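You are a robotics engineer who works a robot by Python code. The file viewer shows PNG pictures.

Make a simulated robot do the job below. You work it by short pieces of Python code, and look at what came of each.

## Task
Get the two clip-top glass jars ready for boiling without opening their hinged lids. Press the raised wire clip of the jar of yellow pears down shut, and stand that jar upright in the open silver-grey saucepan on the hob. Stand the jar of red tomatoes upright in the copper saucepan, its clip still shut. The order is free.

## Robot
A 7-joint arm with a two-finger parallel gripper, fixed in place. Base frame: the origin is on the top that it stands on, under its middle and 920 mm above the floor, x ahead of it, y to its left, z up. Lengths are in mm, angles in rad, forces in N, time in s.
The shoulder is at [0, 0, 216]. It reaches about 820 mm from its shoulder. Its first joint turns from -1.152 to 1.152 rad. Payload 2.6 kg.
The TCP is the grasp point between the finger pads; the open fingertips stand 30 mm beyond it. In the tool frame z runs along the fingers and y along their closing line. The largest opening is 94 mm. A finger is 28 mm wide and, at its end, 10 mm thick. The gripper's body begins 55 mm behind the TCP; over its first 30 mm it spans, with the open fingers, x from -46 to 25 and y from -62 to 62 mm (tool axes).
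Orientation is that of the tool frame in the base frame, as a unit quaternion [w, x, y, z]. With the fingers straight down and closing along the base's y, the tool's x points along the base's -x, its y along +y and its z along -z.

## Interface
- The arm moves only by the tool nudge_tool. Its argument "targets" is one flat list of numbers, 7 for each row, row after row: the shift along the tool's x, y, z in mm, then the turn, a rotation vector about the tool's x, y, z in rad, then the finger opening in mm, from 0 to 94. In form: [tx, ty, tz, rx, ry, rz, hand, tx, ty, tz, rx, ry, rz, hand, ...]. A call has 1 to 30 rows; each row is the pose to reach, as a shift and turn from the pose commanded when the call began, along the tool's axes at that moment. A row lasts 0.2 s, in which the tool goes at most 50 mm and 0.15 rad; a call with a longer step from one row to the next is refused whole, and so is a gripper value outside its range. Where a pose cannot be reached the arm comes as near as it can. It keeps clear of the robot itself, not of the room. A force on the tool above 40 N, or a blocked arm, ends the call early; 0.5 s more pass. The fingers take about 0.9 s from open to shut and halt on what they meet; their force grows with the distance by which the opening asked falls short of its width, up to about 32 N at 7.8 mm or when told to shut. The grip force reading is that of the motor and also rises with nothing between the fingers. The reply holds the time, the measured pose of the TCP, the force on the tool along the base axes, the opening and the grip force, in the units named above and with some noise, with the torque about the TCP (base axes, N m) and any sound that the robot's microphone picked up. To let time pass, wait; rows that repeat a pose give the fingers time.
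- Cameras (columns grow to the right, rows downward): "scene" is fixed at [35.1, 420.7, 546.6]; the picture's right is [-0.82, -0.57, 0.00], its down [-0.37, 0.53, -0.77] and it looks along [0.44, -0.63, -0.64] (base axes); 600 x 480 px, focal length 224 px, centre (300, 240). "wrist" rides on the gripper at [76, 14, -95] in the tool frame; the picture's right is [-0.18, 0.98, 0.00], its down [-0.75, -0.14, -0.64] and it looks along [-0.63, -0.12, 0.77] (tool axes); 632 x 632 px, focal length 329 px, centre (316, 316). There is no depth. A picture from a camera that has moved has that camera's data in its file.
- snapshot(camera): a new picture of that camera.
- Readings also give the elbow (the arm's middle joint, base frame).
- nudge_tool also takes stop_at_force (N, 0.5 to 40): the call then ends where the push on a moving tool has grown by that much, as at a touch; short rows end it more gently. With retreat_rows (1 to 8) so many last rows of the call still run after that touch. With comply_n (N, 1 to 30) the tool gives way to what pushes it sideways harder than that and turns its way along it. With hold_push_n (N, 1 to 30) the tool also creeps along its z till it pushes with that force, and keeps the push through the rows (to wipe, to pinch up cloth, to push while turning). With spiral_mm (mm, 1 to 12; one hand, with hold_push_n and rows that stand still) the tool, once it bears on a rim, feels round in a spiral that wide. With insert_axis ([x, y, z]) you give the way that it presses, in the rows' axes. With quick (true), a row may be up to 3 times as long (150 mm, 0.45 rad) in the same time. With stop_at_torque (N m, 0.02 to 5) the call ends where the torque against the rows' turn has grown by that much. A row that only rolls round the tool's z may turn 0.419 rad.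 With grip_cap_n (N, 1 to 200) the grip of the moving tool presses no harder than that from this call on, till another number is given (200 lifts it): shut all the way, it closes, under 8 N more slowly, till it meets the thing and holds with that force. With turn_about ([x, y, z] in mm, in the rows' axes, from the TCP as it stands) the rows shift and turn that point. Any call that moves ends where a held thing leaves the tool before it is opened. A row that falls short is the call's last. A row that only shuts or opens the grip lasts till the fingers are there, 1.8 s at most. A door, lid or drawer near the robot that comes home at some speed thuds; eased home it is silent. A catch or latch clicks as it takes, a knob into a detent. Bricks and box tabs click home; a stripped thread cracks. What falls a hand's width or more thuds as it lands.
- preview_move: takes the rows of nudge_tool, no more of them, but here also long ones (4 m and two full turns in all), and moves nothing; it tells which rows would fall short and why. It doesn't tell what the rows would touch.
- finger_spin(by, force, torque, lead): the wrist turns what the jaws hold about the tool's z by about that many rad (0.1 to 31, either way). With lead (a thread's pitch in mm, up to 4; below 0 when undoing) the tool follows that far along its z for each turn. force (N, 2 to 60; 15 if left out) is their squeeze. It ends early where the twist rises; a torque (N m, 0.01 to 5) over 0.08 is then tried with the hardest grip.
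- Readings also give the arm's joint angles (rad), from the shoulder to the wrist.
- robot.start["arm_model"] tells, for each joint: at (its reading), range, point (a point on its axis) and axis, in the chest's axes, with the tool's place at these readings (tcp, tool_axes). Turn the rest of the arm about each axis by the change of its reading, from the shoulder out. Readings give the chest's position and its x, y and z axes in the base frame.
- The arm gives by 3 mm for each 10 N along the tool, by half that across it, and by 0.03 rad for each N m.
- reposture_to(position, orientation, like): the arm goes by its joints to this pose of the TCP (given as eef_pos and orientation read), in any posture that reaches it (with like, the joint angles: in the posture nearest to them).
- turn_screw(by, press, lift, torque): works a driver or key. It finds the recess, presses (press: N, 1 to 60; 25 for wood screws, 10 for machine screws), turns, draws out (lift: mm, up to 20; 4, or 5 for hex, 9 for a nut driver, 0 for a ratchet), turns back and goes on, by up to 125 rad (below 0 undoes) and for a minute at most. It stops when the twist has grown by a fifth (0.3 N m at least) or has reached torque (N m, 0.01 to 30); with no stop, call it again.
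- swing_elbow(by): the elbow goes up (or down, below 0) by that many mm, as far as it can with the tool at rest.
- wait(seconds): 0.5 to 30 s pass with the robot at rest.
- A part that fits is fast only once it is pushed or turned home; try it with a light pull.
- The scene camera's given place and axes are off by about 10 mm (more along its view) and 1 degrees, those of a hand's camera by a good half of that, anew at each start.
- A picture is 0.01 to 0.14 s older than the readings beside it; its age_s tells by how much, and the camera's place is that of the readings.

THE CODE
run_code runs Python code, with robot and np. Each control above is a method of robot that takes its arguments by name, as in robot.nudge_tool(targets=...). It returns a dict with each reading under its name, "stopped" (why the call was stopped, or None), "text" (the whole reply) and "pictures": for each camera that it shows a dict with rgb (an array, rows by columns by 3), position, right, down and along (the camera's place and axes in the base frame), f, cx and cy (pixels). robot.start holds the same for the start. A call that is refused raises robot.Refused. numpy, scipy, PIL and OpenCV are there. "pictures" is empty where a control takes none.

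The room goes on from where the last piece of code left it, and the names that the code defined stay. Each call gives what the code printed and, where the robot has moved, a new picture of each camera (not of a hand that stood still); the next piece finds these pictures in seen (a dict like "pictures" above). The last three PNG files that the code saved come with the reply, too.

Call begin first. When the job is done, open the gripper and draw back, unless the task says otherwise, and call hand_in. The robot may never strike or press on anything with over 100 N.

Request:
begin()

```text
The code runs in /workdir/runs/start0.
time_s: 0.0
eef_pos: [295.8, 206.5, 379.4]
orientation: [0.001, 0.0, 1.0, 0.001]
force: [0.2, -0.8, -0.1]
torque: [-0.02, 0.03, 0.01]
width: 94.1
grip_force: 0.1
joint angles: [-0.611, 0.089, -0.005, 1.389, -0.682, 2.044, -0.077]
elbow: [44.9, 33.3, 523.4]
chest position: [-0.3, 0.8, 215.9]
chest axes: [[1.0, 0.0002, 0.0], [-0.0002, 1.0, 0.0], [0.0, 0.0, 1.0]]
at 0 s; pictures: scene, wrist
```

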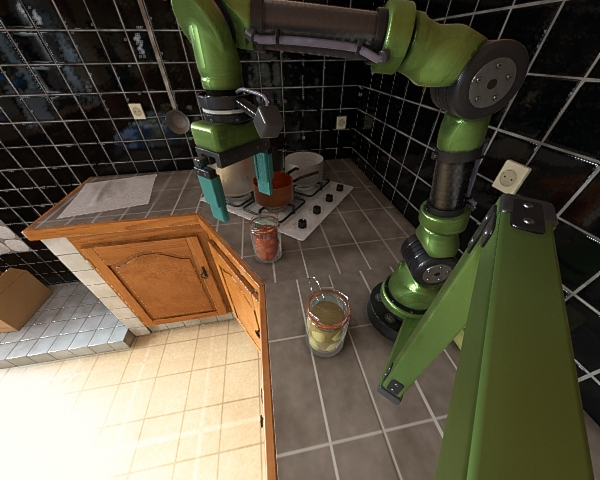

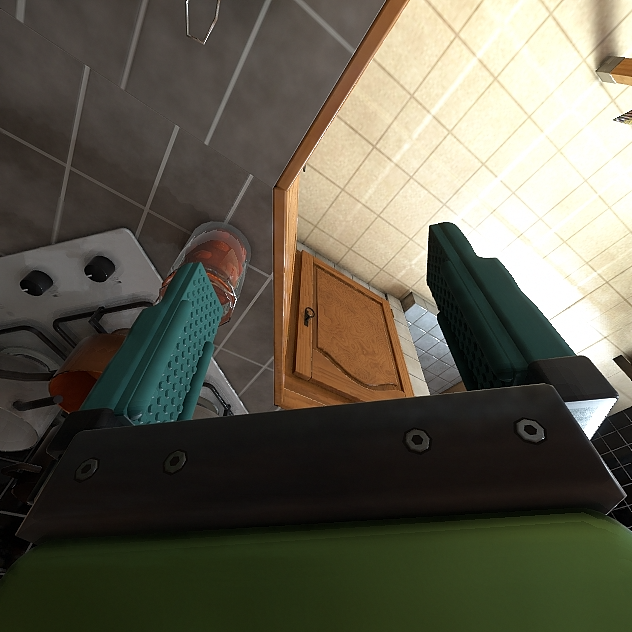

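```python
import numpy as np, cv2
from PIL import Image
s=robot.start
for k,v in s.items():
    if k!='pictures': print(k, v)
for c,p in s['pictures'].items():
    print(c,{k:v for k,v in p.items() if k!='rgb'})
def crop(p,box,sc,name):
    im=Image.fromarray(p['rgb'] if isinstance(p,dict) else p).crop(box)
    im=im.resize((int(im.width*sc),int(im.height*sc)),Image.LANCZOS); im.save(name)
crop(s['pictures']['scene'],(180,120,380,280),5,'a.png')
crop(s['pictures']['scene'],(270,260,390,380),8,'b.png')
```

```text
stopped None
text time_s: 0.0
eef_pos: [295.8, 206.5, 379.4]
orientation: [0.001, 0.0, 1.0, 0.001]
force: [0.2, -0.8, -0.1]
torque: [-0.02, 0.03, 0.01]
width: 94.1
grip_force: 0.1
joint angles: [-0.611, 0.089, -0.005, 1.389, -0.682, 2.044, -0.077]
elbow: [44.9, 33.3, 523.4]
chest position: [-0.3, 0.8, 215.9]
chest axes: [[1.0, 0.0002, 0.0], [-0.0002, 1.0, 0.0], [0.0, 0.0, 1.0]]
time_s 0.0
eef_pos [295.8, 206.5, 379.4]
orientation [0.001, 0.0, 1.0, 0.001]
force [0.2, -0.8, -0.1]
torque [-0.02, 0.03, 0.01]
width 94.1
grip_force 0.1
joint angles [-0.611, 0.089, -0.005, 1.389, -0.682, 2.044, -0.077]
elbow [44.9, 33.3, 523.4]
chest position [-0.3, 0.8, 215.9]
chest axes [[1.0, 0.0002, 0.0], [-0.0002, 1.0, 0.0], [0.0, 0.0, 1.0]]
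arm_model {'at': [-0.61174, 0.08831, -0.00489, 1.38998, -0.68295, 2.04326, -0.07679], 'range': [[-1.11701, 1.11701], [-1.46608, 2.05949], [-2.56563, 2.56563], [0.03491, 2.56563], [-2.86234, 2.86234], [-2.86234, 2.86234], [-3.00197, 3.00197]], 'point': [[0.0, 0.0, -116.0], [0.0, 0.0, 0.0], [6.7, 4.7, 92.6], [45.1, 31.5, 306.3], [124.2, 86.4, 343.2], [296.6, 206.1, 362.6], [296.6, 206.2, 297.6]], 'axis': [[0.0, 0.0, -1.0], [-0.5743, 0.8187, 0.0], [0.0723, 0.0507, 0.9961], [-0.5702, 0.8215, -0.0004], [0.818, 0.5678, 0.0923], [0.0677, 0.8644, -0.4983], [0.0, 0.0022, -1.0]], 'slides': [False, False, False, False, False, False, False], 'tcp': [296.6, 206.5, 162.6], 'tool_axes': [[-1.0, 0.0013, 0.0], [0.0013, 1.0, 0.0022], [0.0, 0.0022, -1.0]]}
scene {'position': array([ 35.1, 420.7, 546.6]), 'right': array([-0.8207, -0.5714,  0.    ]), 'down': array([-0.3671,  0.5272, -0.7664]), 'along': array([ 0.4379, -0.6289, -0.6424]), 'f': 224.2, 'cx': 300.0, 'cy': 240.0, 'age_s': 0.033}
wrist {'position': array([220.4, 219.3, 473.6]), 'right': array([0.1862, 0.9825, 0.0018]), 'down': array([ 0.7529, -0.1438,  0.6422]), 'along': array([ 0.6312, -0.1182, -0.7665]), 'f': 329.2, 'cx': 316.0, 'cy': 316.0, 'age_s': 0.043}
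at 0 s; pictures: a.png, b.png
```

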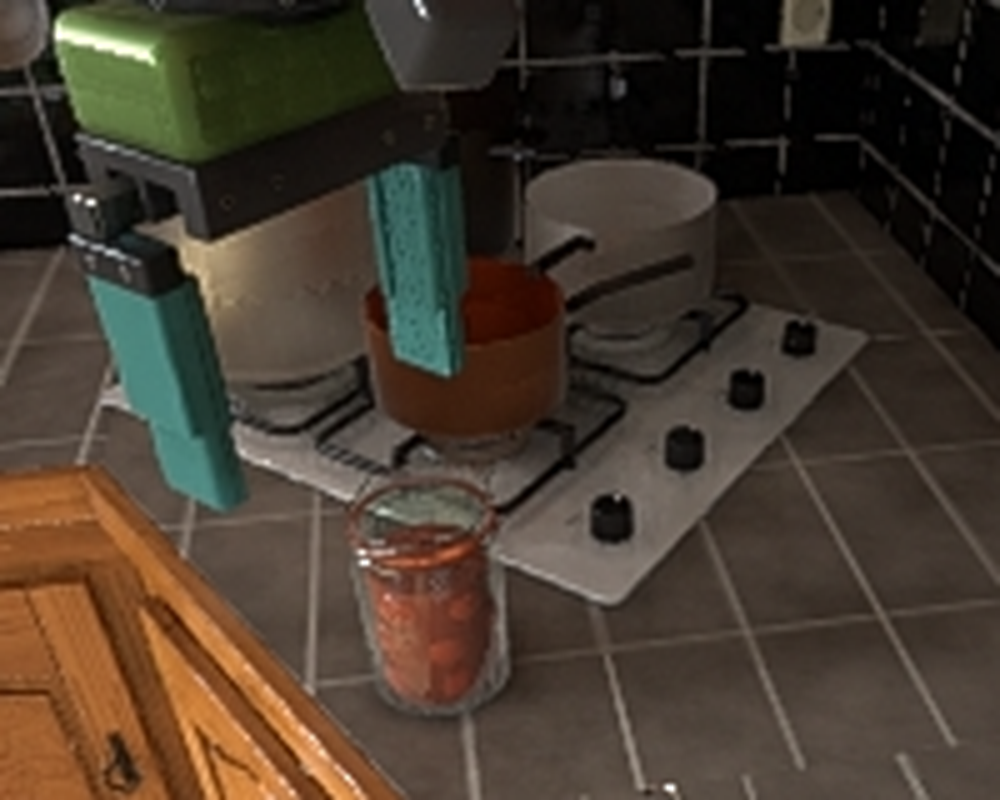

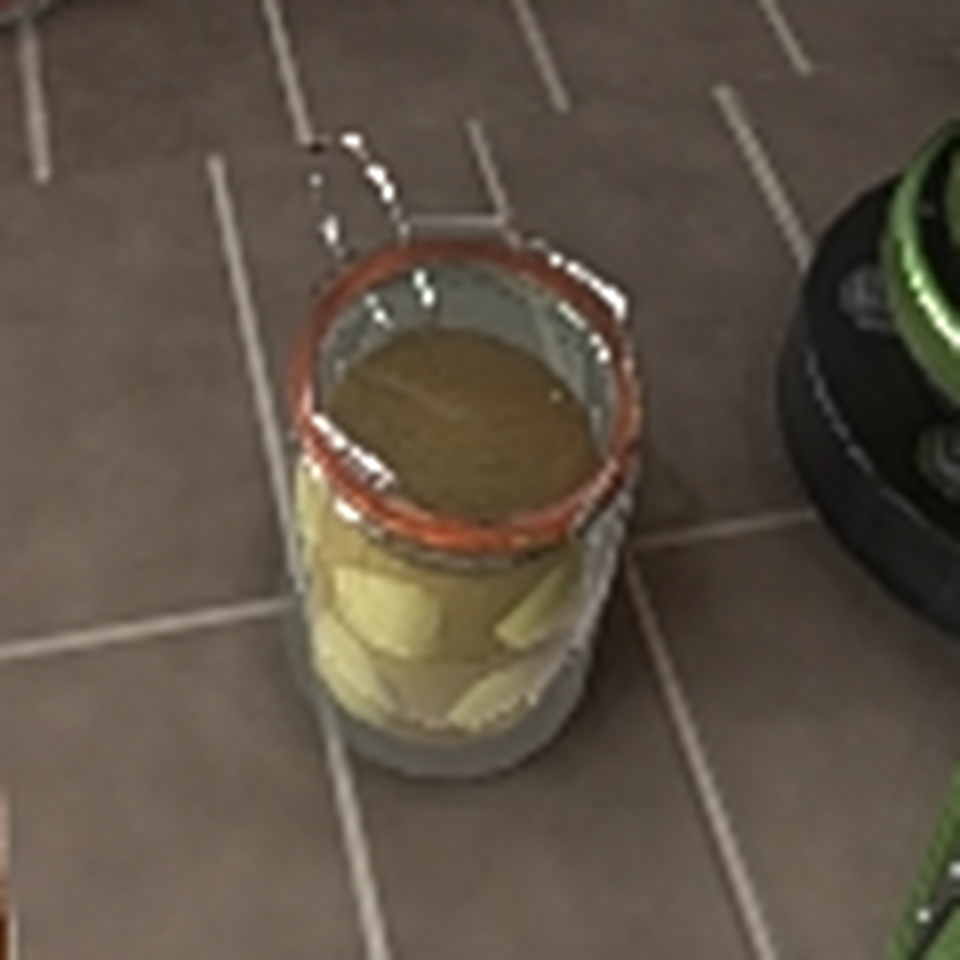

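```python
from scipy.spatial.transform import Rotation as Ro, Slerp
def ray(p,u,v):
    d=np.array(p['along'])+np.array(p['right'])*(u-p['cx'])/p['f']+np.array(p['down'])*(v-p['cy'])/p['f']
    return np.array(p['position'],float),d/np.linalg.norm(d)
def onz(p,u,v,z=0):
    o,d=ray(p,u,v); return o+d*(z-o[2])/d[2]
def proj(p,X):
    d=np.array(X,float)-p['position']; z=d@p['along']
    return np.stack([p['cx']+p['f']*(d@p['right'])/z,p['cy']+p['f']*(d@p['down'])/z],-1)
def tri(obs):
    A=np.zeros((3,3));b=np.zeros(3);rs=[]
    for p,u,v in obs:
        o,d=ray(p,u,v);M=np.eye(3)-np.outer(d,d);A+=M;b+=M@o;rs.append((o,M))
    X=np.linalg.solve(A,b)
    return X,[round(float(np.linalg.norm(M@(X-o))),1) for o,M in rs]
np.set_printoptions(precision=3,suppress=True)
S0=s['pictures']['scene'];W0=s['pictures']['wrist']
print('pear front bottom',onz(S0,326,357), 'center',onz(S0,325,342))
for z in (100,120,140,160): print(z,onz(S0,328.3,309.5,z),onz(S0,306.5,309,z),onz(S0,350,311,z))
print('tom',onz(S0,267,263),onz(S0,268,254))
for z in (100,120,140,160): print(z,onz(S0,264.5,224,z),onz(S0,249.5,224,z),onz(S0,280,224,z))
print('hob',onz(S0,302,241),onz(S0,354,187),onz(S0,200,200), onz(W0,128,229))
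print('knob',tri([(S0,302.4,222),(W0,99,268)]),tri([(S0,317,208),(W0,35,283)]))
print('clip',tri([(S0,311.5,278),(W0,195,40)]))
print('counter',onz(S0,198,214),onz(S0,264,288),onz(S0,275,479),onz(W0,276,188),onz(W0,386,0),onz(W0,276,405))
```

```text
pear front bottom [114.363 200.433   0.   ] center [134.028 170.99    0.   ]
100 [147.011 147.862 100.   ] [188.223 174.985 100.   ] [105.043 123.317 100.   ]
120 [141.999 160.08  120.   ] [181.366 185.989 120.   ] [101.911 136.634 120.   ]
140 [136.987 172.299 140.   ] [174.509 196.993 140.   ] [ 98.778 149.952 140.   ]
160 [131.976 184.517 160.   ] [167.652 207.996 160.   ] [ 95.646 163.27  160.   ]
tom [430.095  48.696   0.   ] [456.471  13.339   0.   ]
100 [486.52  -17.041 100.   ] [528.245  12.01  100.   ] [443.403 -47.06  100.   ]
120 [466.304   2.562 120.   ] [506.16   30.312 120.   ] [425.119 -26.112 120.   ]
140 [446.088  22.166 140.   ] [484.076  48.614 140.   ] [406.834  -5.165 140.   ]
160 [425.872  41.769 160.   ] [461.992  66.917 160.   ] [388.549  15.783 160.   ]
hob [ 398.142 -113.905    0.   ] [ 422.64  -635.408    0.   ] [974.937 -85.291   0.   ] [ 385.076 -104.747    0.   ]
knob (array([ 400.395, -117.984,   84.167]), [0.5, 0.5]) (array([ 403.397, -219.214,   88.393]), [1.9, 1.9])
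clip (array([203.952, 132.085, 155.197]), [0.4, 0.4])
counter [878.272  -4.001   0.   ] [367.938 133.141   0.   ] [ 86.817 419.508   0.   ] [367.562 134.652   0.   ] [202.615 297.658   0.   ] [868.896  -1.456   0.   ]
at 0 s; pictures: none, as the robot has not moved
```

```python
last=dict(s)
def q2R(q): return Ro.from_quat([q[1],q[2],q[3],q[0]]).as_matrix()
def R2q(R):
    q=Ro.from_matrix(R).as_quat(); return [float(q[3]),float(q[0]),float(q[1]),float(q[2])]
Rdown=np.diag([-1.,1,-1])
def Rz(a): return Ro.from_euler('z',a,degrees=True).as_matrix()
def Ry(a): return Ro.from_euler('y',a,degrees=True).as_matrix()
def Rx(a): return Ro.from_euler('x',a,degrees=True).as_matrix()
def ori(yaw,pitch=0,roll=0):
    # yaw: camera looks toward yaw; pitch>0: fingers lean forward (toward yaw)
    return Rz(yaw)@Ry(-pitch)@Rx(roll)@Rdown
def cur(): return np.array(last['eef_pos'],float),q2R(last['orientation'])
hand=94.
def mkrows(way,step=35,astep=0.12,h=None,P0=None,R0=None):
    if P0 is None: P0,R0=cur()
    rows=[];P,R=P0,R0
    for (P1,R1) in way:
        P1=np.array(P1,float); R1=R if R1 is None else R1
        rv=Ro.from_matrix(R.T@R1).as_rotvec()
        n=max(1,int(np.ceil(max(np.linalg.norm(P1-P)/step,np.linalg.norm(rv)/astep))))
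        for i in range(1,n+1):
            Pi=P+(P1-P)*i/n;Ri=R@Ro.from_rotvec(rv*i/n).as_matrix()
            rows.append(list(R0.T@(Pi-P0))+list(Ro.from_matrix(R0.T@Ri).as_rotvec())+[hand if h is None else h])
        P,R=P1,R1
    return rows
def flat(rows): return [float(x) for r in rows for x in r]
def rep(r):
    global last
    if 'eef_pos' in r: last=r
    R=q2R(r['orientation'])
    print('t',r['time_s'],'pos',r['eef_pos'],'z',R[:,2],'y',R[:,1],'F',r['force'],'T',r['torque'],'w',r['width'],'g',r['grip_force'],'\n   q',r['joint angles'],'elb',r['elbow'],'stop',r['stopped'])
    for l in r['text'].split('\n'):
        if not l.startswith(('time_s','eef_pos','orientation','force:','torque','width','grip_force','joint angles','elbow','chest')): print('   >>',l)
    return r
def prev(way,**k):
    r=robot.preview_move(targets=flat(mkrows(way,step=k.get('step',100),astep=k.get('astep',0.3)))); print(r['text']); return r
def go(way,step=35,astep=0.12,h=None,**k):
    global hand
    if h is not None: hand=h
    rows=mkrows(way,step,astep)
    assert len(rows)<=30,len(rows)
    return rep(robot.nudge_tool(targets=flat(rows),**k))
def grip(h,n=1,**k):
    global hand
    hand=h
    return rep(robot.nudge_tool(targets=flat([[0,0,0,0,0,0,h]]*n),**k))
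def snap(c='wrist'):
    r=robot.snapshot(camera=c); return r['pictures'][c]
crop(S0,(340,150,600,480),3,'a.png')
print(onz(S0,390,395),onz(S0,390,395,100),onz(S0,390,395,200),onz(S0,527,213,300),onz(S0,527,213,400))
prev([((295,206,420),ori(0)),((200,100,380),ori(90,0))])
prev([((295,206,420),ori(0)),((220,200,380),ori(0,-35))])
prev([((295,206,420),ori(0)),((200,200,380),ori(-120,0))])
```

```text
[-32.672 190.45    0.   ] [-20.273 232.574 100.   ] [ -7.874 274.698 200.   ] [-121.278 -149.029  300.   ] [-57.864  82.004 400.   ]
every row is in reach
every row is in reach
every row is in reach
at 0 s; pictures: scene, wrist, a.png
```

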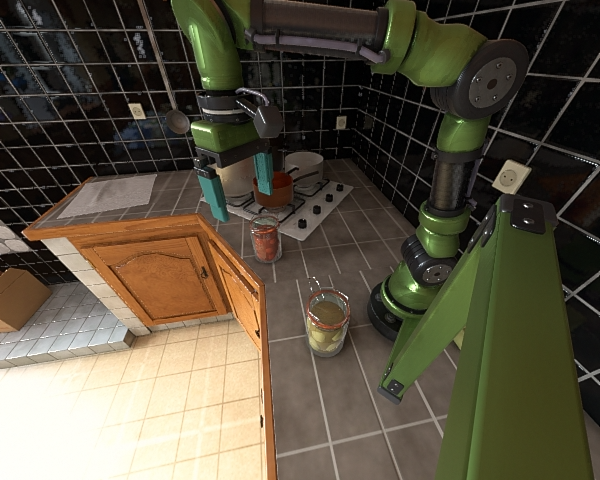

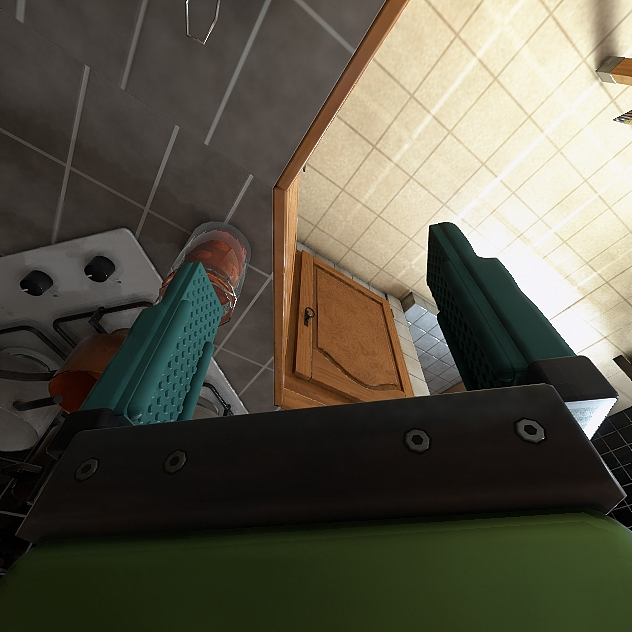

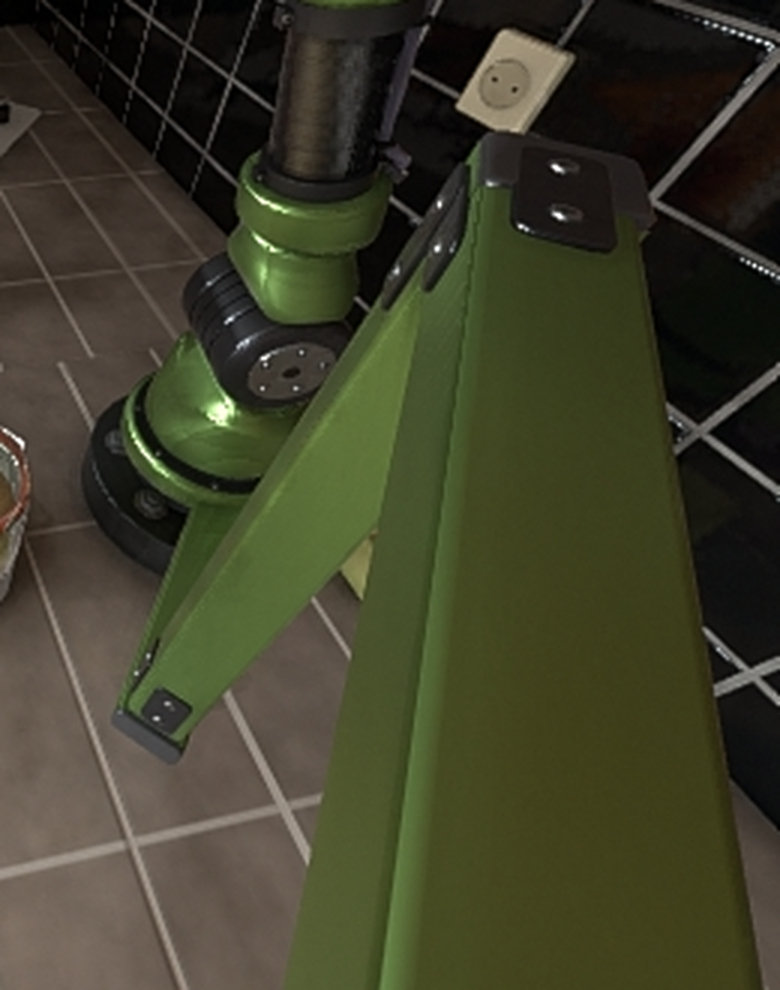

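```python
r=go([((230,150,300),ori(0,-30))])
W1=snap()
```

```text
t 1.5 pos [229.2, 149.9, 298.3] z [-0.499  0.004 -0.867] y [0.001 1.    0.004] F [-0.1, 1.0, 0.1] T [0.01, 0.04, -0.03] w 94.1 g 0.2 
   q [-0.489, 0.086, -0.07, 1.737, -0.592, 2.257, -0.398] elb [48.4, 26.2, 521.9] stop None
   >> joints allow a turn about the tool's z of: [3.316, -2.618]
at 2 s; pictures: scene, wrist
```

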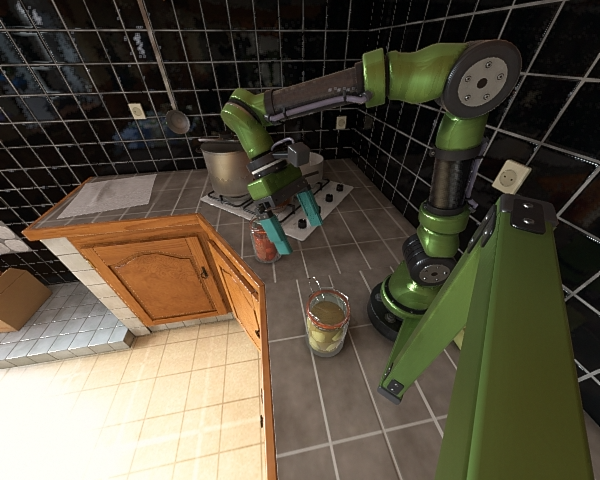

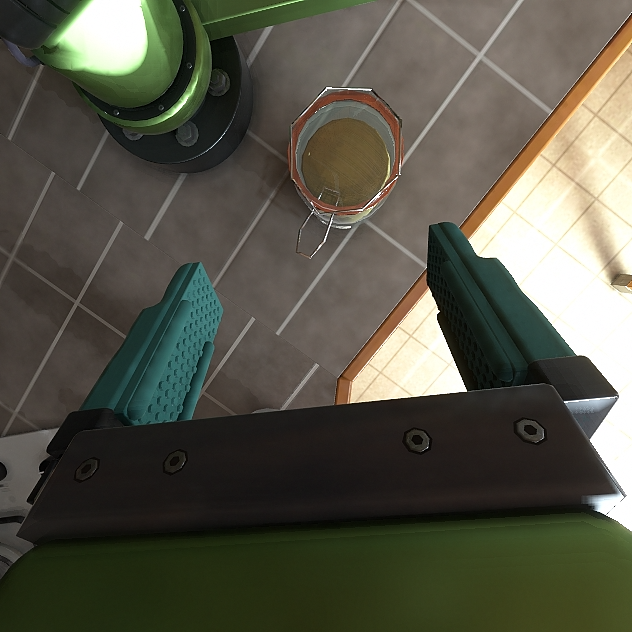

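```python
crop(W1,(260,70,430,270),5,'a.png')
print({k:v for k,v in W1.items() if k!='rgb'})
for P,R in [((215,290,230),ori(-121,15)),((215,290,200),ori(-121,30)),((215,290,200),ori(-121,50)),((200,60,200),ori(59,30))]:
    print(P, np.array(P)+R@np.array([76,14,-95]))
    prev([((250,200,300),ori(-60,0)),(P,R)])
```

```text
{'position': array([210.9, 163.3, 420.2]), 'right': array([ 0.162,  0.983, -0.087]), 'down': array([ 0.973, -0.144,  0.179]), 'along': array([ 0.164, -0.114, -0.98 ]), 'f': 329.2, 'cx': 316.0, 'cy': 316.0, 'age_s': 0.038}
(215, 290, 230) [277.473 366.79  302.093]
every row is in reach
(215, 290, 200) [285.363 379.922 244.272]
every row is in reach
(215, 290, 200) [289.642 387.043 202.845]
every row is in reach
(200, 60, 200) [129.637 -29.922 244.272]
would fall short: row 12 (row 12: joint 4 at its end (1 is at the shoulder); short by 18.0 mm and 0.209 rad; no clear posture reaches the last pose from here; it does with the tool turned by [-0.227, 0.14, 0.0] rad about the base axes)
at 2 s; pictures: scene, wrist, a.png
```

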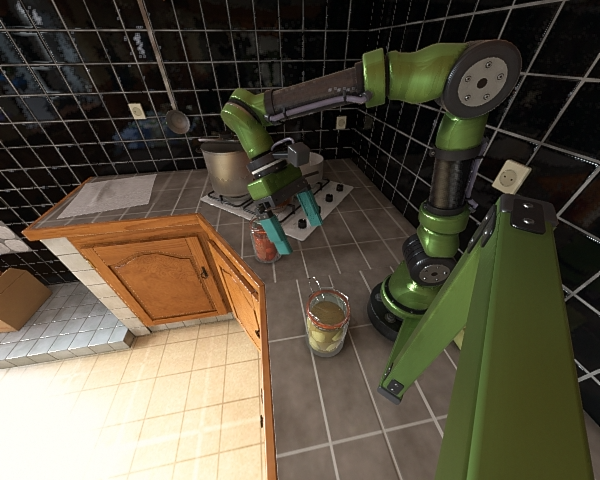

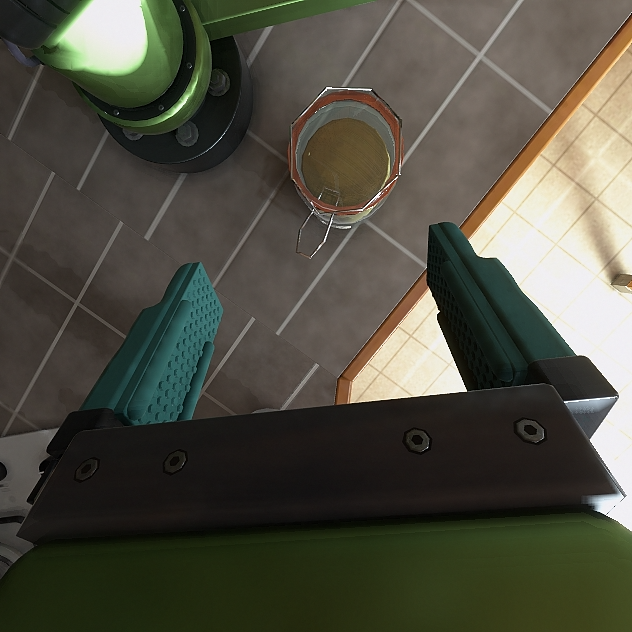

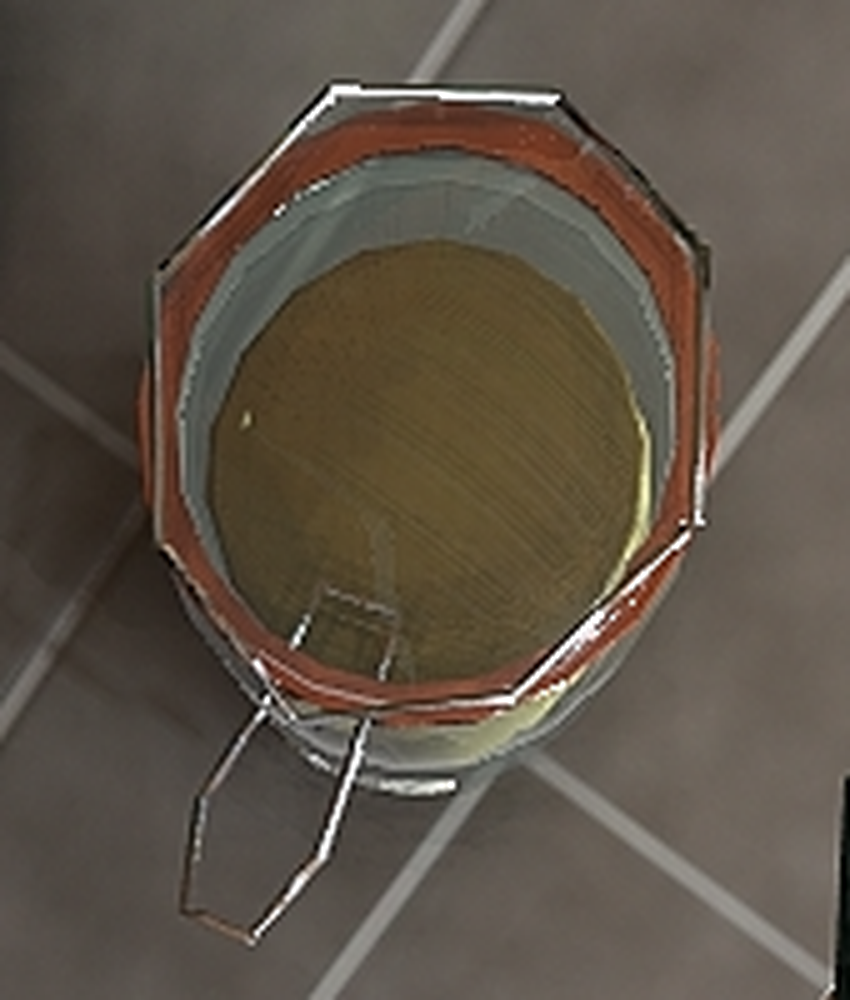

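```python
r=go([((260,220,300),ori(-60,0)),((235,290,260),ori(-121,15))])
W2=snap()
r=go([((215,275,175),ori(-121,45))])
W3=snap()
crop(W2,(200,30,460,290),4,'a.png')
```

```text
t 6.0 pos [237.0, 291.0, 259.6] z [-0.135 -0.229 -0.964] y [ 0.855 -0.518  0.003] F [0.6, -0.5, 0.4] T [0.0, 0.0, -0.01] w 94.1 g 0.1 
   q [-0.845, 0.307, 0.077, 1.515, -0.682, 1.934, 2.414] elb [76.1, 92.6, 503.1] stop None
   >> joints allow a turn about the tool's z of: [0.524, -5.585]
t 7.5 pos [213.3, 274.7, 174.8] z [-0.366 -0.603 -0.709] y [ 0.857 -0.515 -0.005] F [0.0, 0.3, 0.3] T [0.01, 0.01, -0.02] w 94.1 g 0.0 
   q [-0.901, 0.637, 0.061, 1.461, -0.927, 2.307, 2.241] elb [126.4, 167.2, 449.9] stop None
   >> joints allow a turn about the tool's z of: [0.873, -5.411]
at 7 s; pictures: scene, wrist, a.png
```

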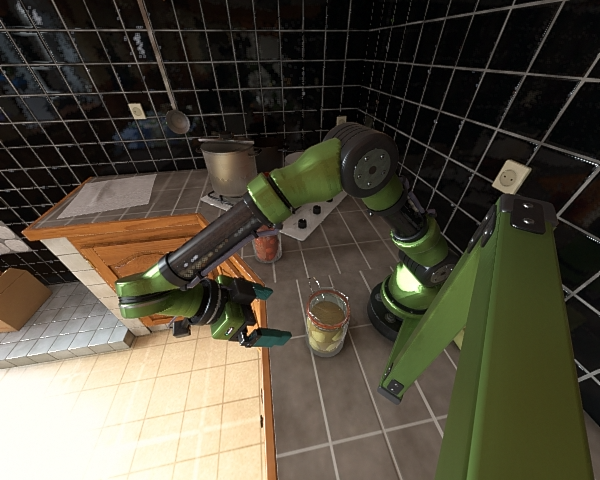

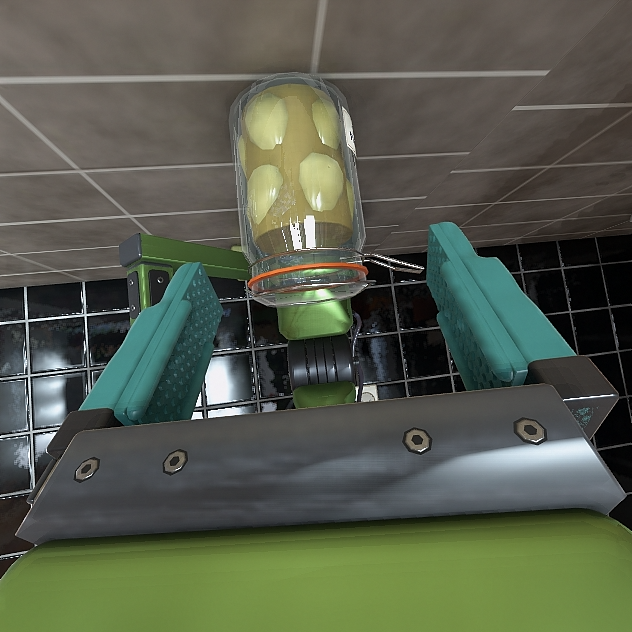

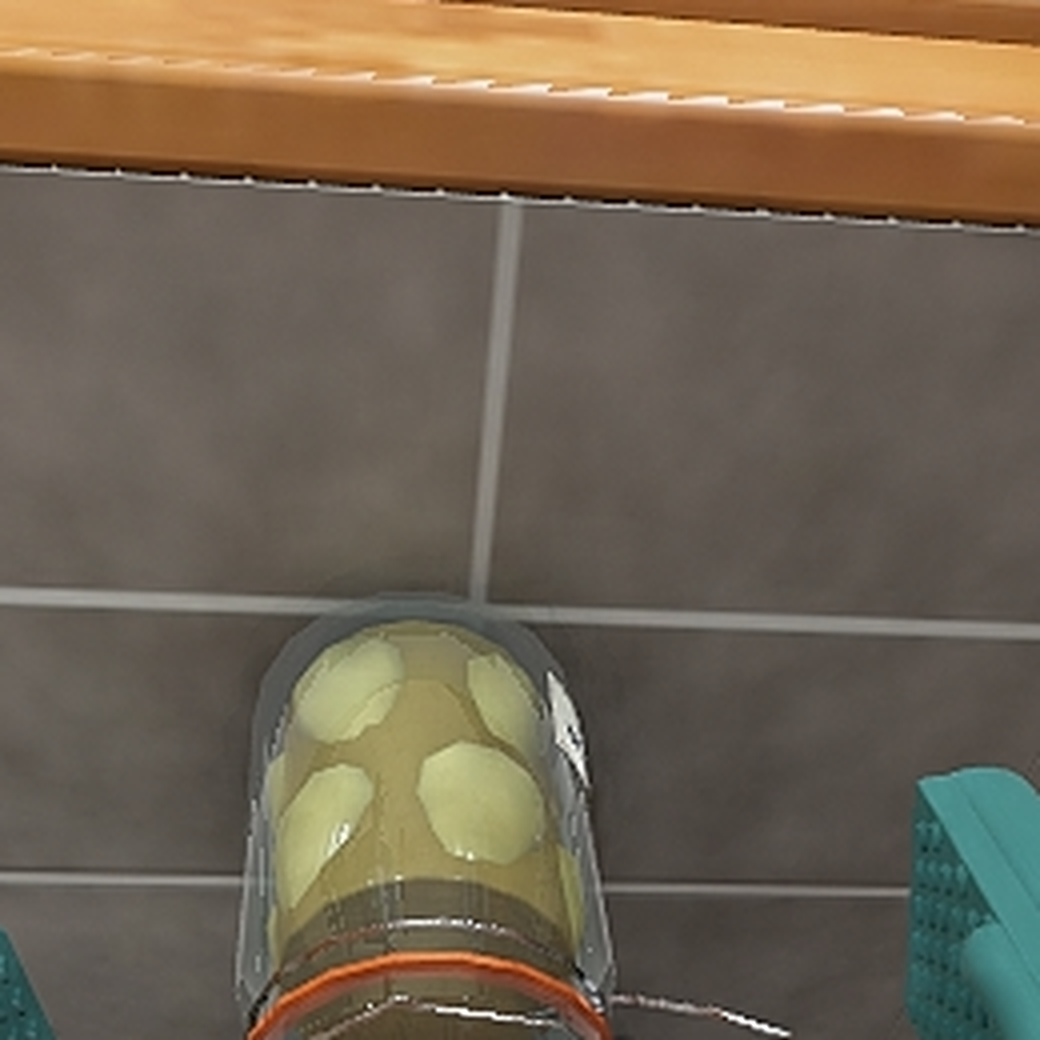

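```python
from PIL import ImageDraw
def plane(p,O,U,V,ur,vr,sc=5,name=None,grid=10):
    O,U,V=[np.array(a,float) for a in (O,U,V)]
    us=np.arange(ur[0],ur[1],1/sc);vs=np.arange(vr[1],vr[0],-1/sc)
    uu,vv=np.meshgrid(us,vs)
    X=O+uu[...,None]*U+vv[...,None]*V
    px=proj(p,X).astype(np.float32)
    im=cv2.remap(p['rgb'],px[...,0]-.5,px[...,1]-.5,cv2.INTER_CUBIC)
    im=Image.fromarray(im);d=ImageDraw.Draw(im)
    if grid:
        gu=np.arange(np.ceil(ur[0]/grid)*grid,ur[1],grid);gv=np.arange(np.ceil(vr[0]/grid)*grid,vr[1],grid)
        for a in gu:
            d.text(((a-ur[0])*sc-8,0),str(int(a)),fill=(255,255,0))
            for b in gv:
                x,y=(a-ur[0])*sc,(vr[1]-b)*sc
                d.ellipse([x-1,y-1,x+1,y+1],fill=(0,255,255))
        for b in gv: d.text((0,(vr[1]-b)*sc-5),str(int(b)),fill=(255,255,0))
    if name: im.save(name)
    return im
def hv(a): return np.array([np.cos(np.radians(a)),np.sin(np.radians(a)),0])
Z=np.array([0,0,1.])
print('tip mid',tri([(W1,260+217/5,70+925/5),(W3,421,270),(W2,200+785/4,30+1032/4)]))
Image.fromarray(W3['rgb']).crop((225,200,445,330)).rotate(180).resize((1320,780),Image.LANCZOS).save('a.png')
plane(W3,(137,172,0),hv(-31),Z,(-70,110),(-20,190),5,'b.png')
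plane(W1,(0,0,140),(1,0,0),(0,1,0),(70,230),(100,240),6,'c.png')
```

```text
tip mid (array([205.412, 129.348, 139.695]), [1.2, 1.7, 2.2])
at 7 s; pictures: a.png, b.png, c.png
```

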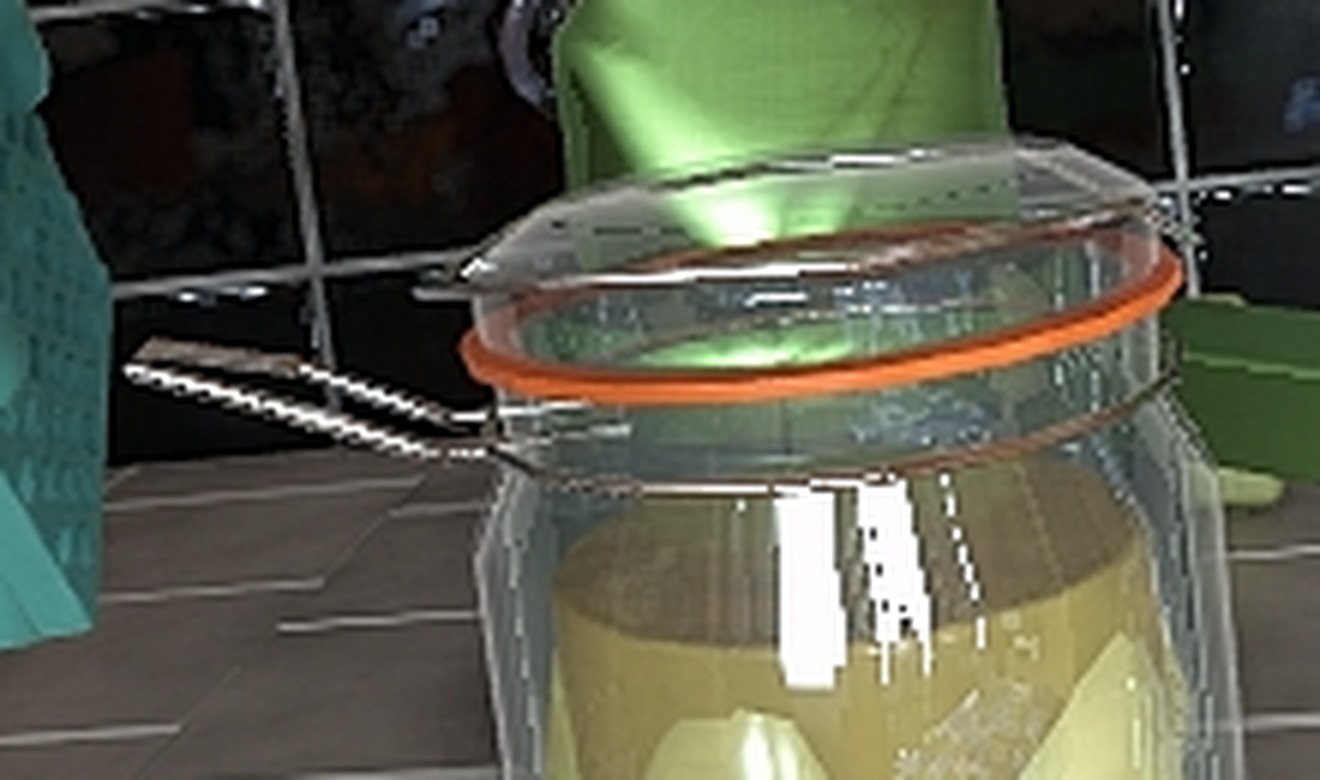

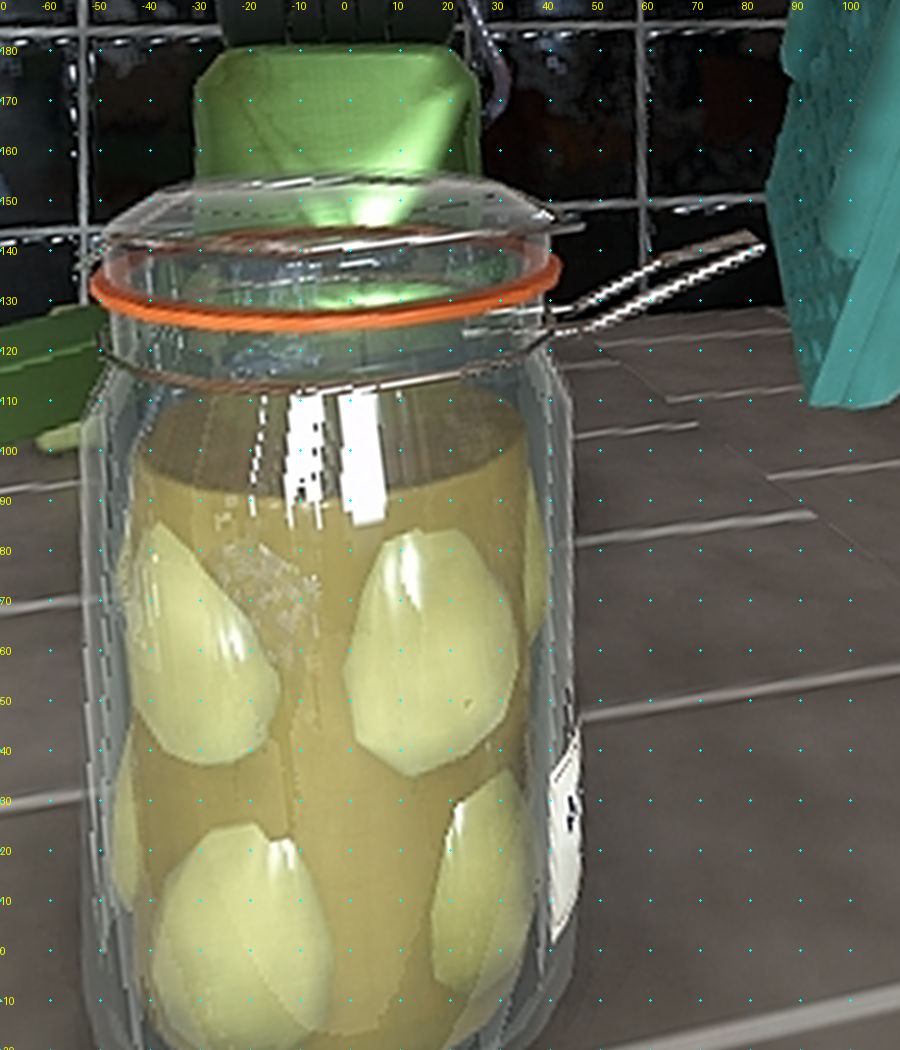

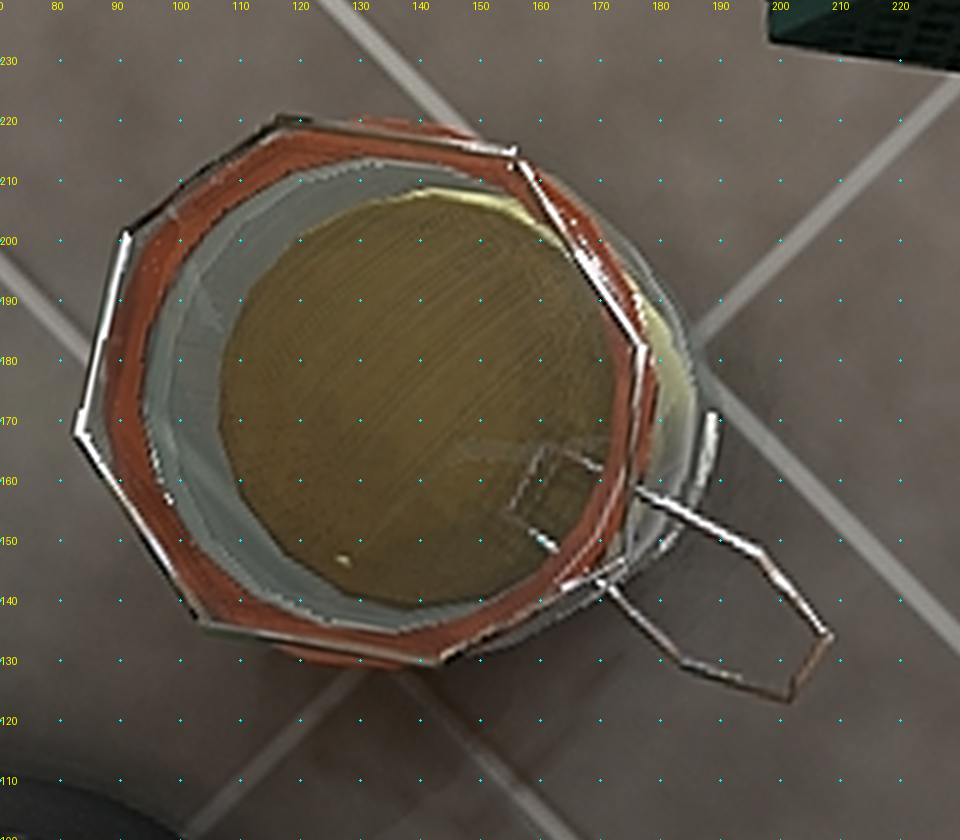

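```python
r=go([((260,300,260),ori(-121,20)),((380,170,300),ori(-65,0))])
W4=snap()
r=go([((400,130,200),ori(-65,25))])
W5=snap()
Image.fromarray(W4['rgb']).rotate(180).resize((1000,1000),Image.LANCZOS).save('a.png')
```

```text
t 10.4 pos [380.6, 169.3, 301.6] z [ 0.001  0.002 -1.   ] y [0.904 0.428 0.002] F [0.4, 0.3, -0.2] T [-0.01, 0.02, -0.02] w 94.1 g 0.1 
   q [-0.38, 0.255, 0.049, 1.428, -0.552, 1.751, 1.019] elb [97.8, 38.7, 510.9] stop None
   >> joints allow a turn about the tool's z of: [2.094, -4.189]
t 11.6 pos [400.5, 131.5, 197.9] z [ 0.176 -0.384 -0.906] y [ 0.909  0.417 -0.001] F [0.5, -0.4, -0.9] T [0.01, -0.03, 0.02] w 94.1 g 0.1 
   q [-0.524, 0.351, -0.009, 1.696, -0.866, 1.393, 1.457] elb [113.4, 66.3, 499.2] stop None
   >> joints allow a turn about the tool's z of: [1.571, -4.538]
at 12 s; pictures: scene, wrist, a.png
```

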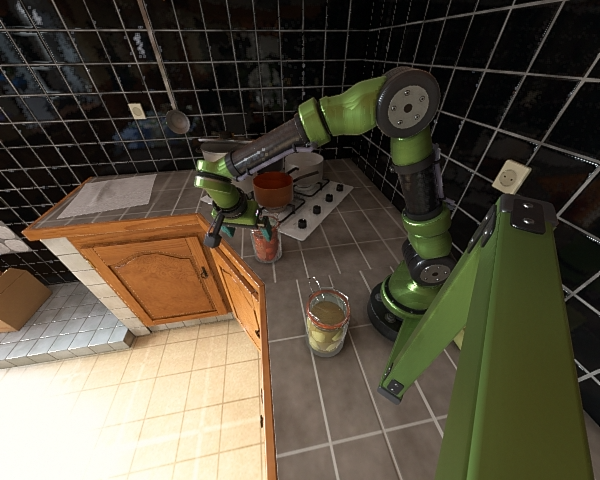

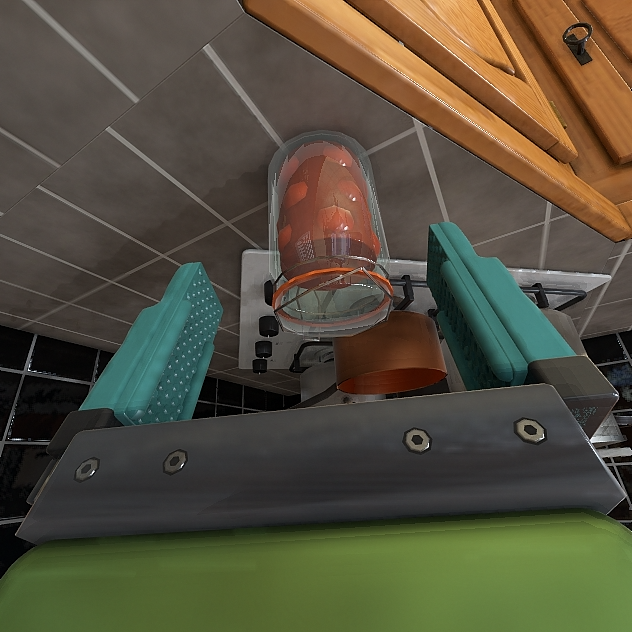

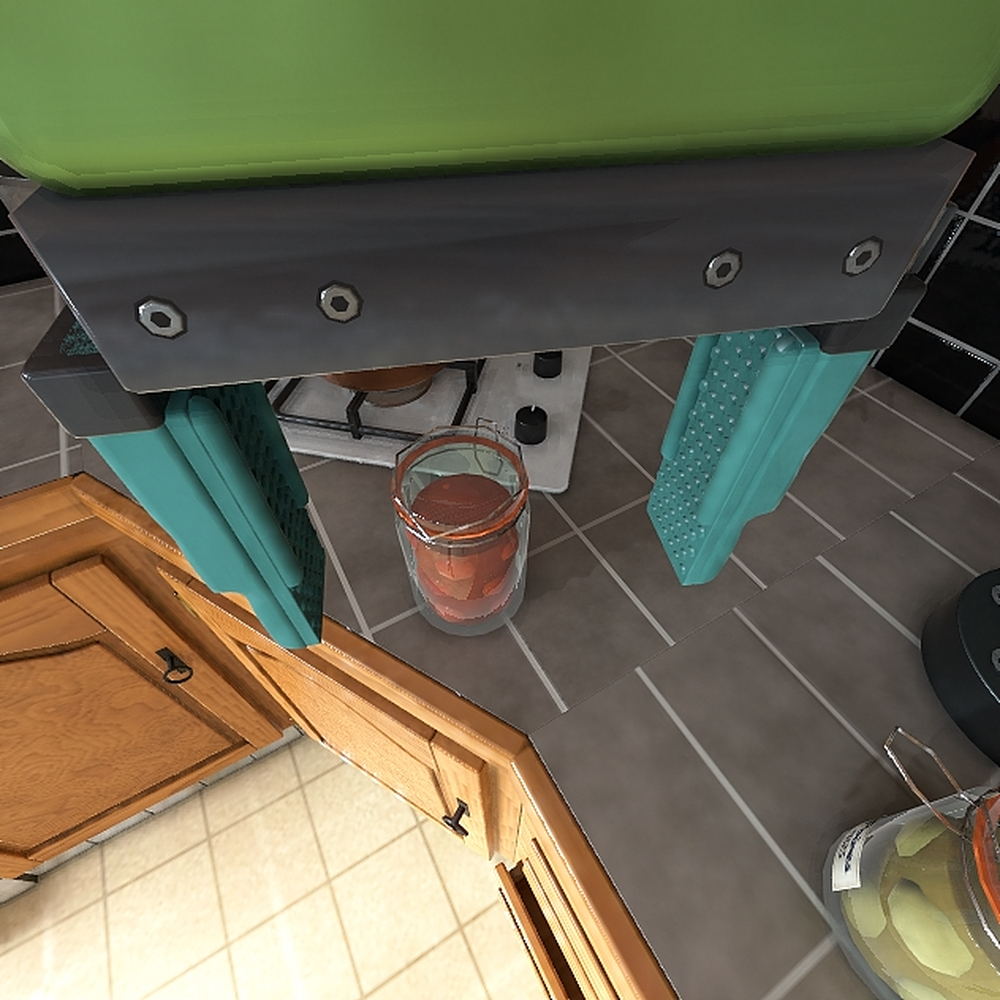

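```python
r=go([((440,60,300),ori(-30,0)),((470,10,270),ori(0,-20))])
W6=snap()
r=go([((400,10,290),ori(0,0)),((345,10,200),ori(0,20))])
W7=snap()
Image.fromarray(W6['rgb']).rotate(180).resize((1000,1000),Image.LANCZOS).save('a.png')
Image.fromarray(W7['rgb']).crop((190,100,450,380)).rotate(180).resize((1040,1120),Image.LANCZOS).save('b.png')
```

```text
t 14.7 pos [470.2, 8.7, 272.3] z [-0.341 -0.002 -0.94 ] y [ 0.002  1.    -0.002] F [-0.8, -0.8, -0.5] T [0.01, 0.02, 0.0] w 94.1 g 0.0 
   q [0.002, 0.737, 0.045, 0.817, -1.018, 2.517, -0.963] elb [227.0, 0.7, 430.6] stop None
   >> joints allow a turn about the tool's z of: [4.538, -2.094]
t 16.7 pos [347.5, 10.7, 199.1] z [ 0.343 -0.004 -0.939] y [ 0.003  1.    -0.004] F [0.0, -0.7, -0.7] T [-0.02, -0.01, -0.02] w 94.1 g 0.0 
   q [0.075, -0.091, 0.113, 2.211, -0.213, 0.78, -0.157] elb [1.6, 2.4, 525.3] stop None
   >> joints allow a turn about the tool's z of: [3.142, -2.793]
at 17 s; pictures: scene, wrist, a.png, b.png
```

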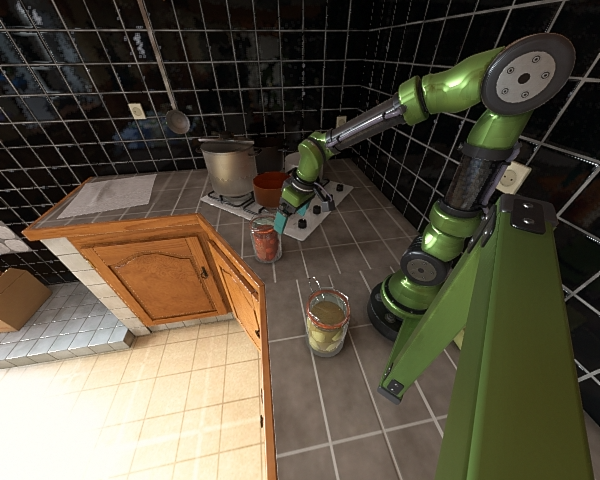

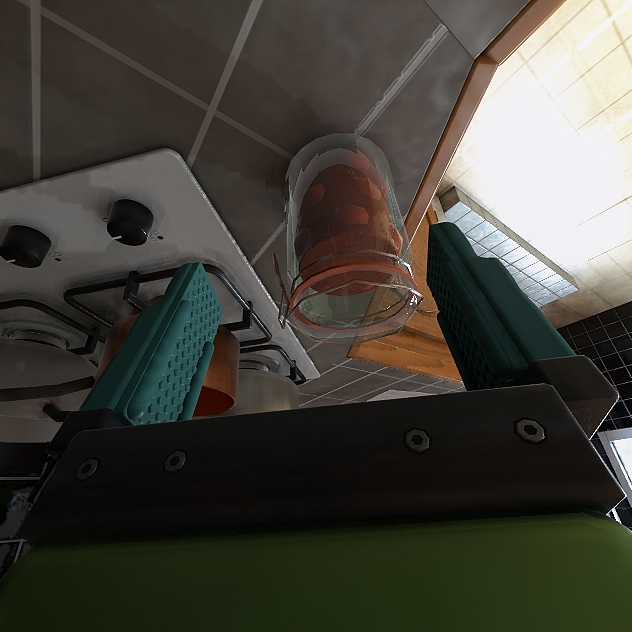

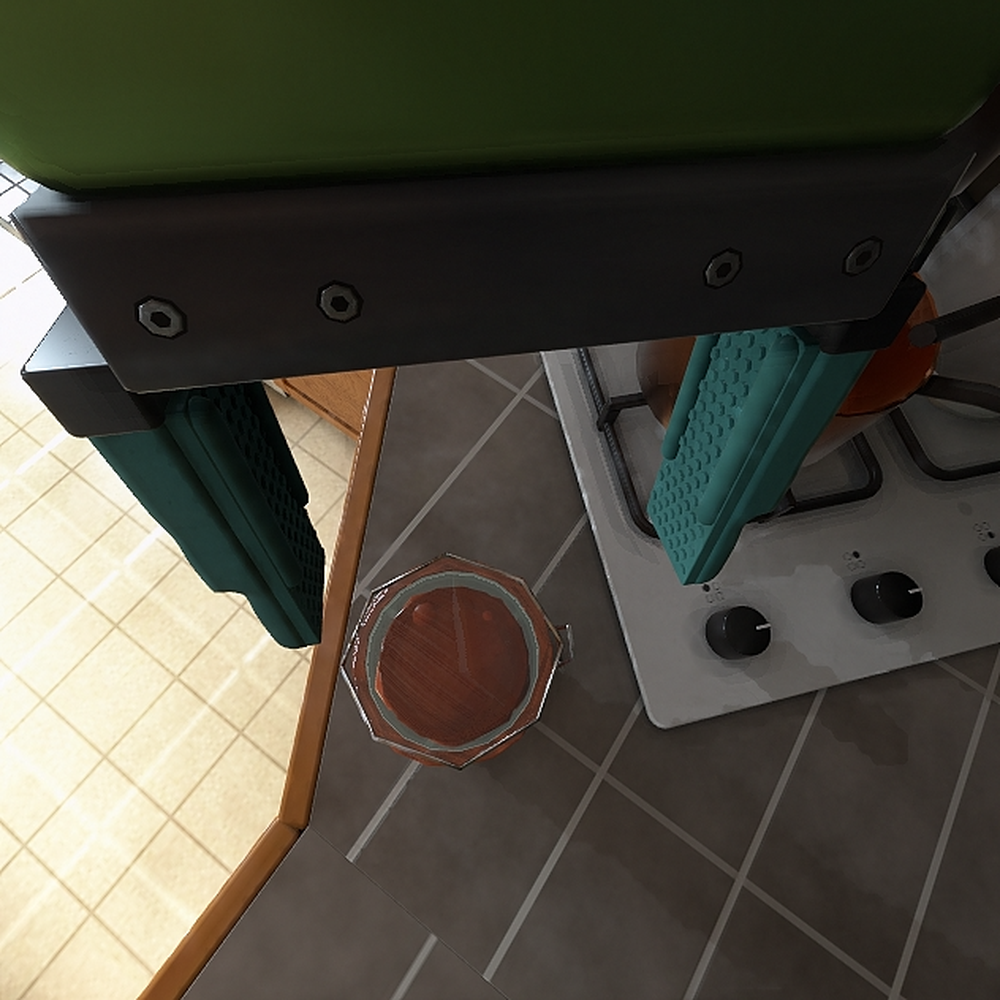

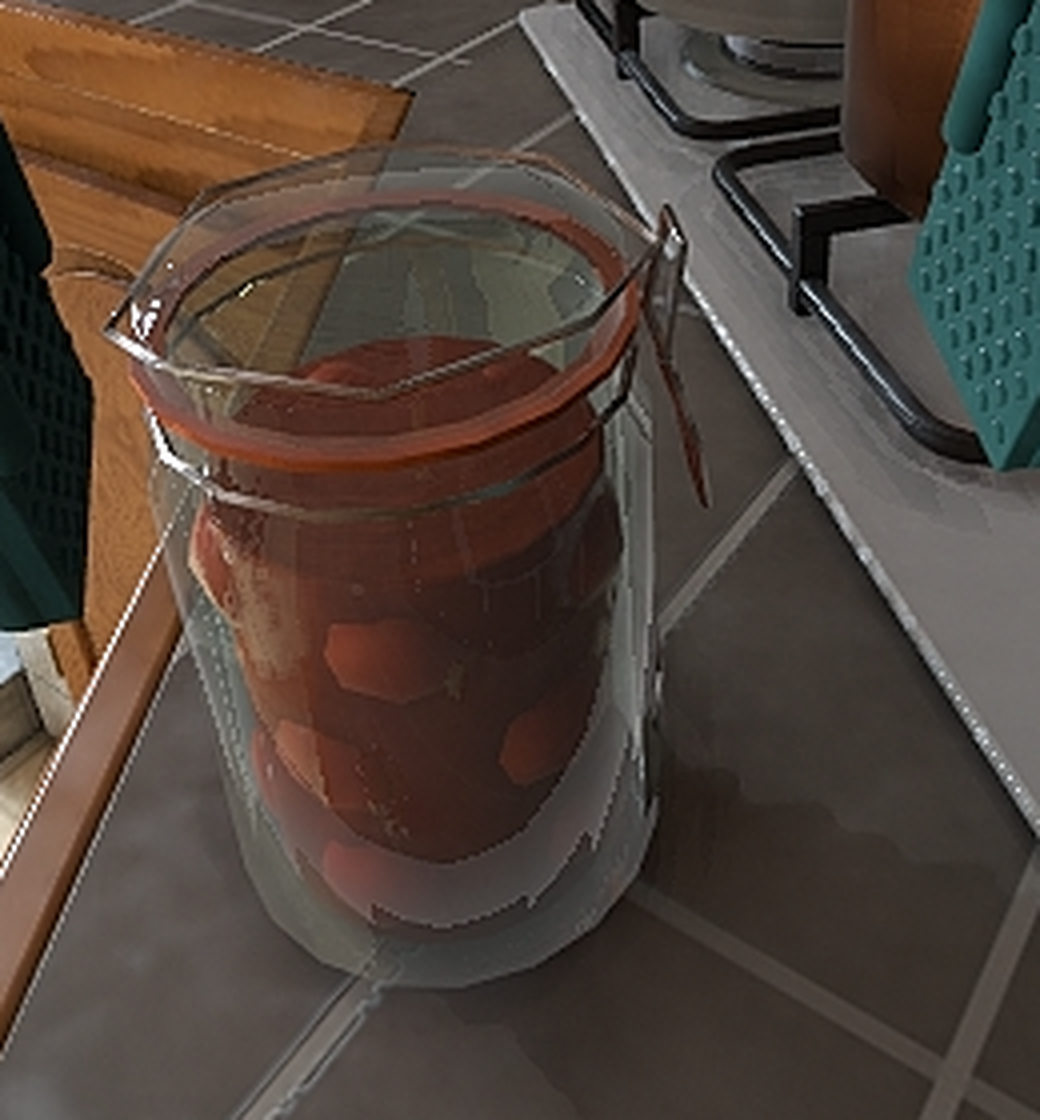

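```python
r=go([((345,0,330),ori(0,10)),((400,-170,380),ori(-25,-10))])
W8=snap();S1=snap('scene')
r=go([((500,-270,400),ori(-25,-25))])
W9=snap()
Image.fromarray(W8['rgb']).rotate(180).resize((1000,1000),Image.LANCZOS).save('a.png')
Image.fromarray(W9['rgb']).rotate(180).resize((1000,1000),Image.LANCZOS).save('b.png')
```

```text
t 19.1 pos [400.9, -171.2, 378.7] z [-0.165  0.077 -0.983] y [0.414 0.91  0.001] F [-0.6, 1.1, 0.5] T [0.03, 0.01, 0.0] w 94.1 g 0.0 
   q [0.339, 0.522, -0.141, 0.798, -1.061, 2.684, -1.15] elb [167.2, -59.6, 470.7] stop None
   >> joints allow a turn about the tool's z of: [4.538, -1.92]
t 19.6 pos [405.8, -178.7, 381.5] z [-0.17   0.08  -0.982] y [0.416 0.909 0.002] F [1.0, -0.5, -0.1] T [0.02, -0.03, 0.0] w 94.1 g 0.1 
   q [0.387, 0.585, -0.068, 0.689, -1.251, 2.857, -1.297] elb [179.5, -74.0, 462.4] stop None
   >> out of reach, approached as far as the arm can: row 1 (row 1: joint 6 at its end (1 is at the shoulder); short by 17.0 mm and 0.035 rad)
   >> joints allow a turn about the tool's z of: [4.363, -1.745]
at 20 s; pictures: scene, wrist, a.png, b.png
```

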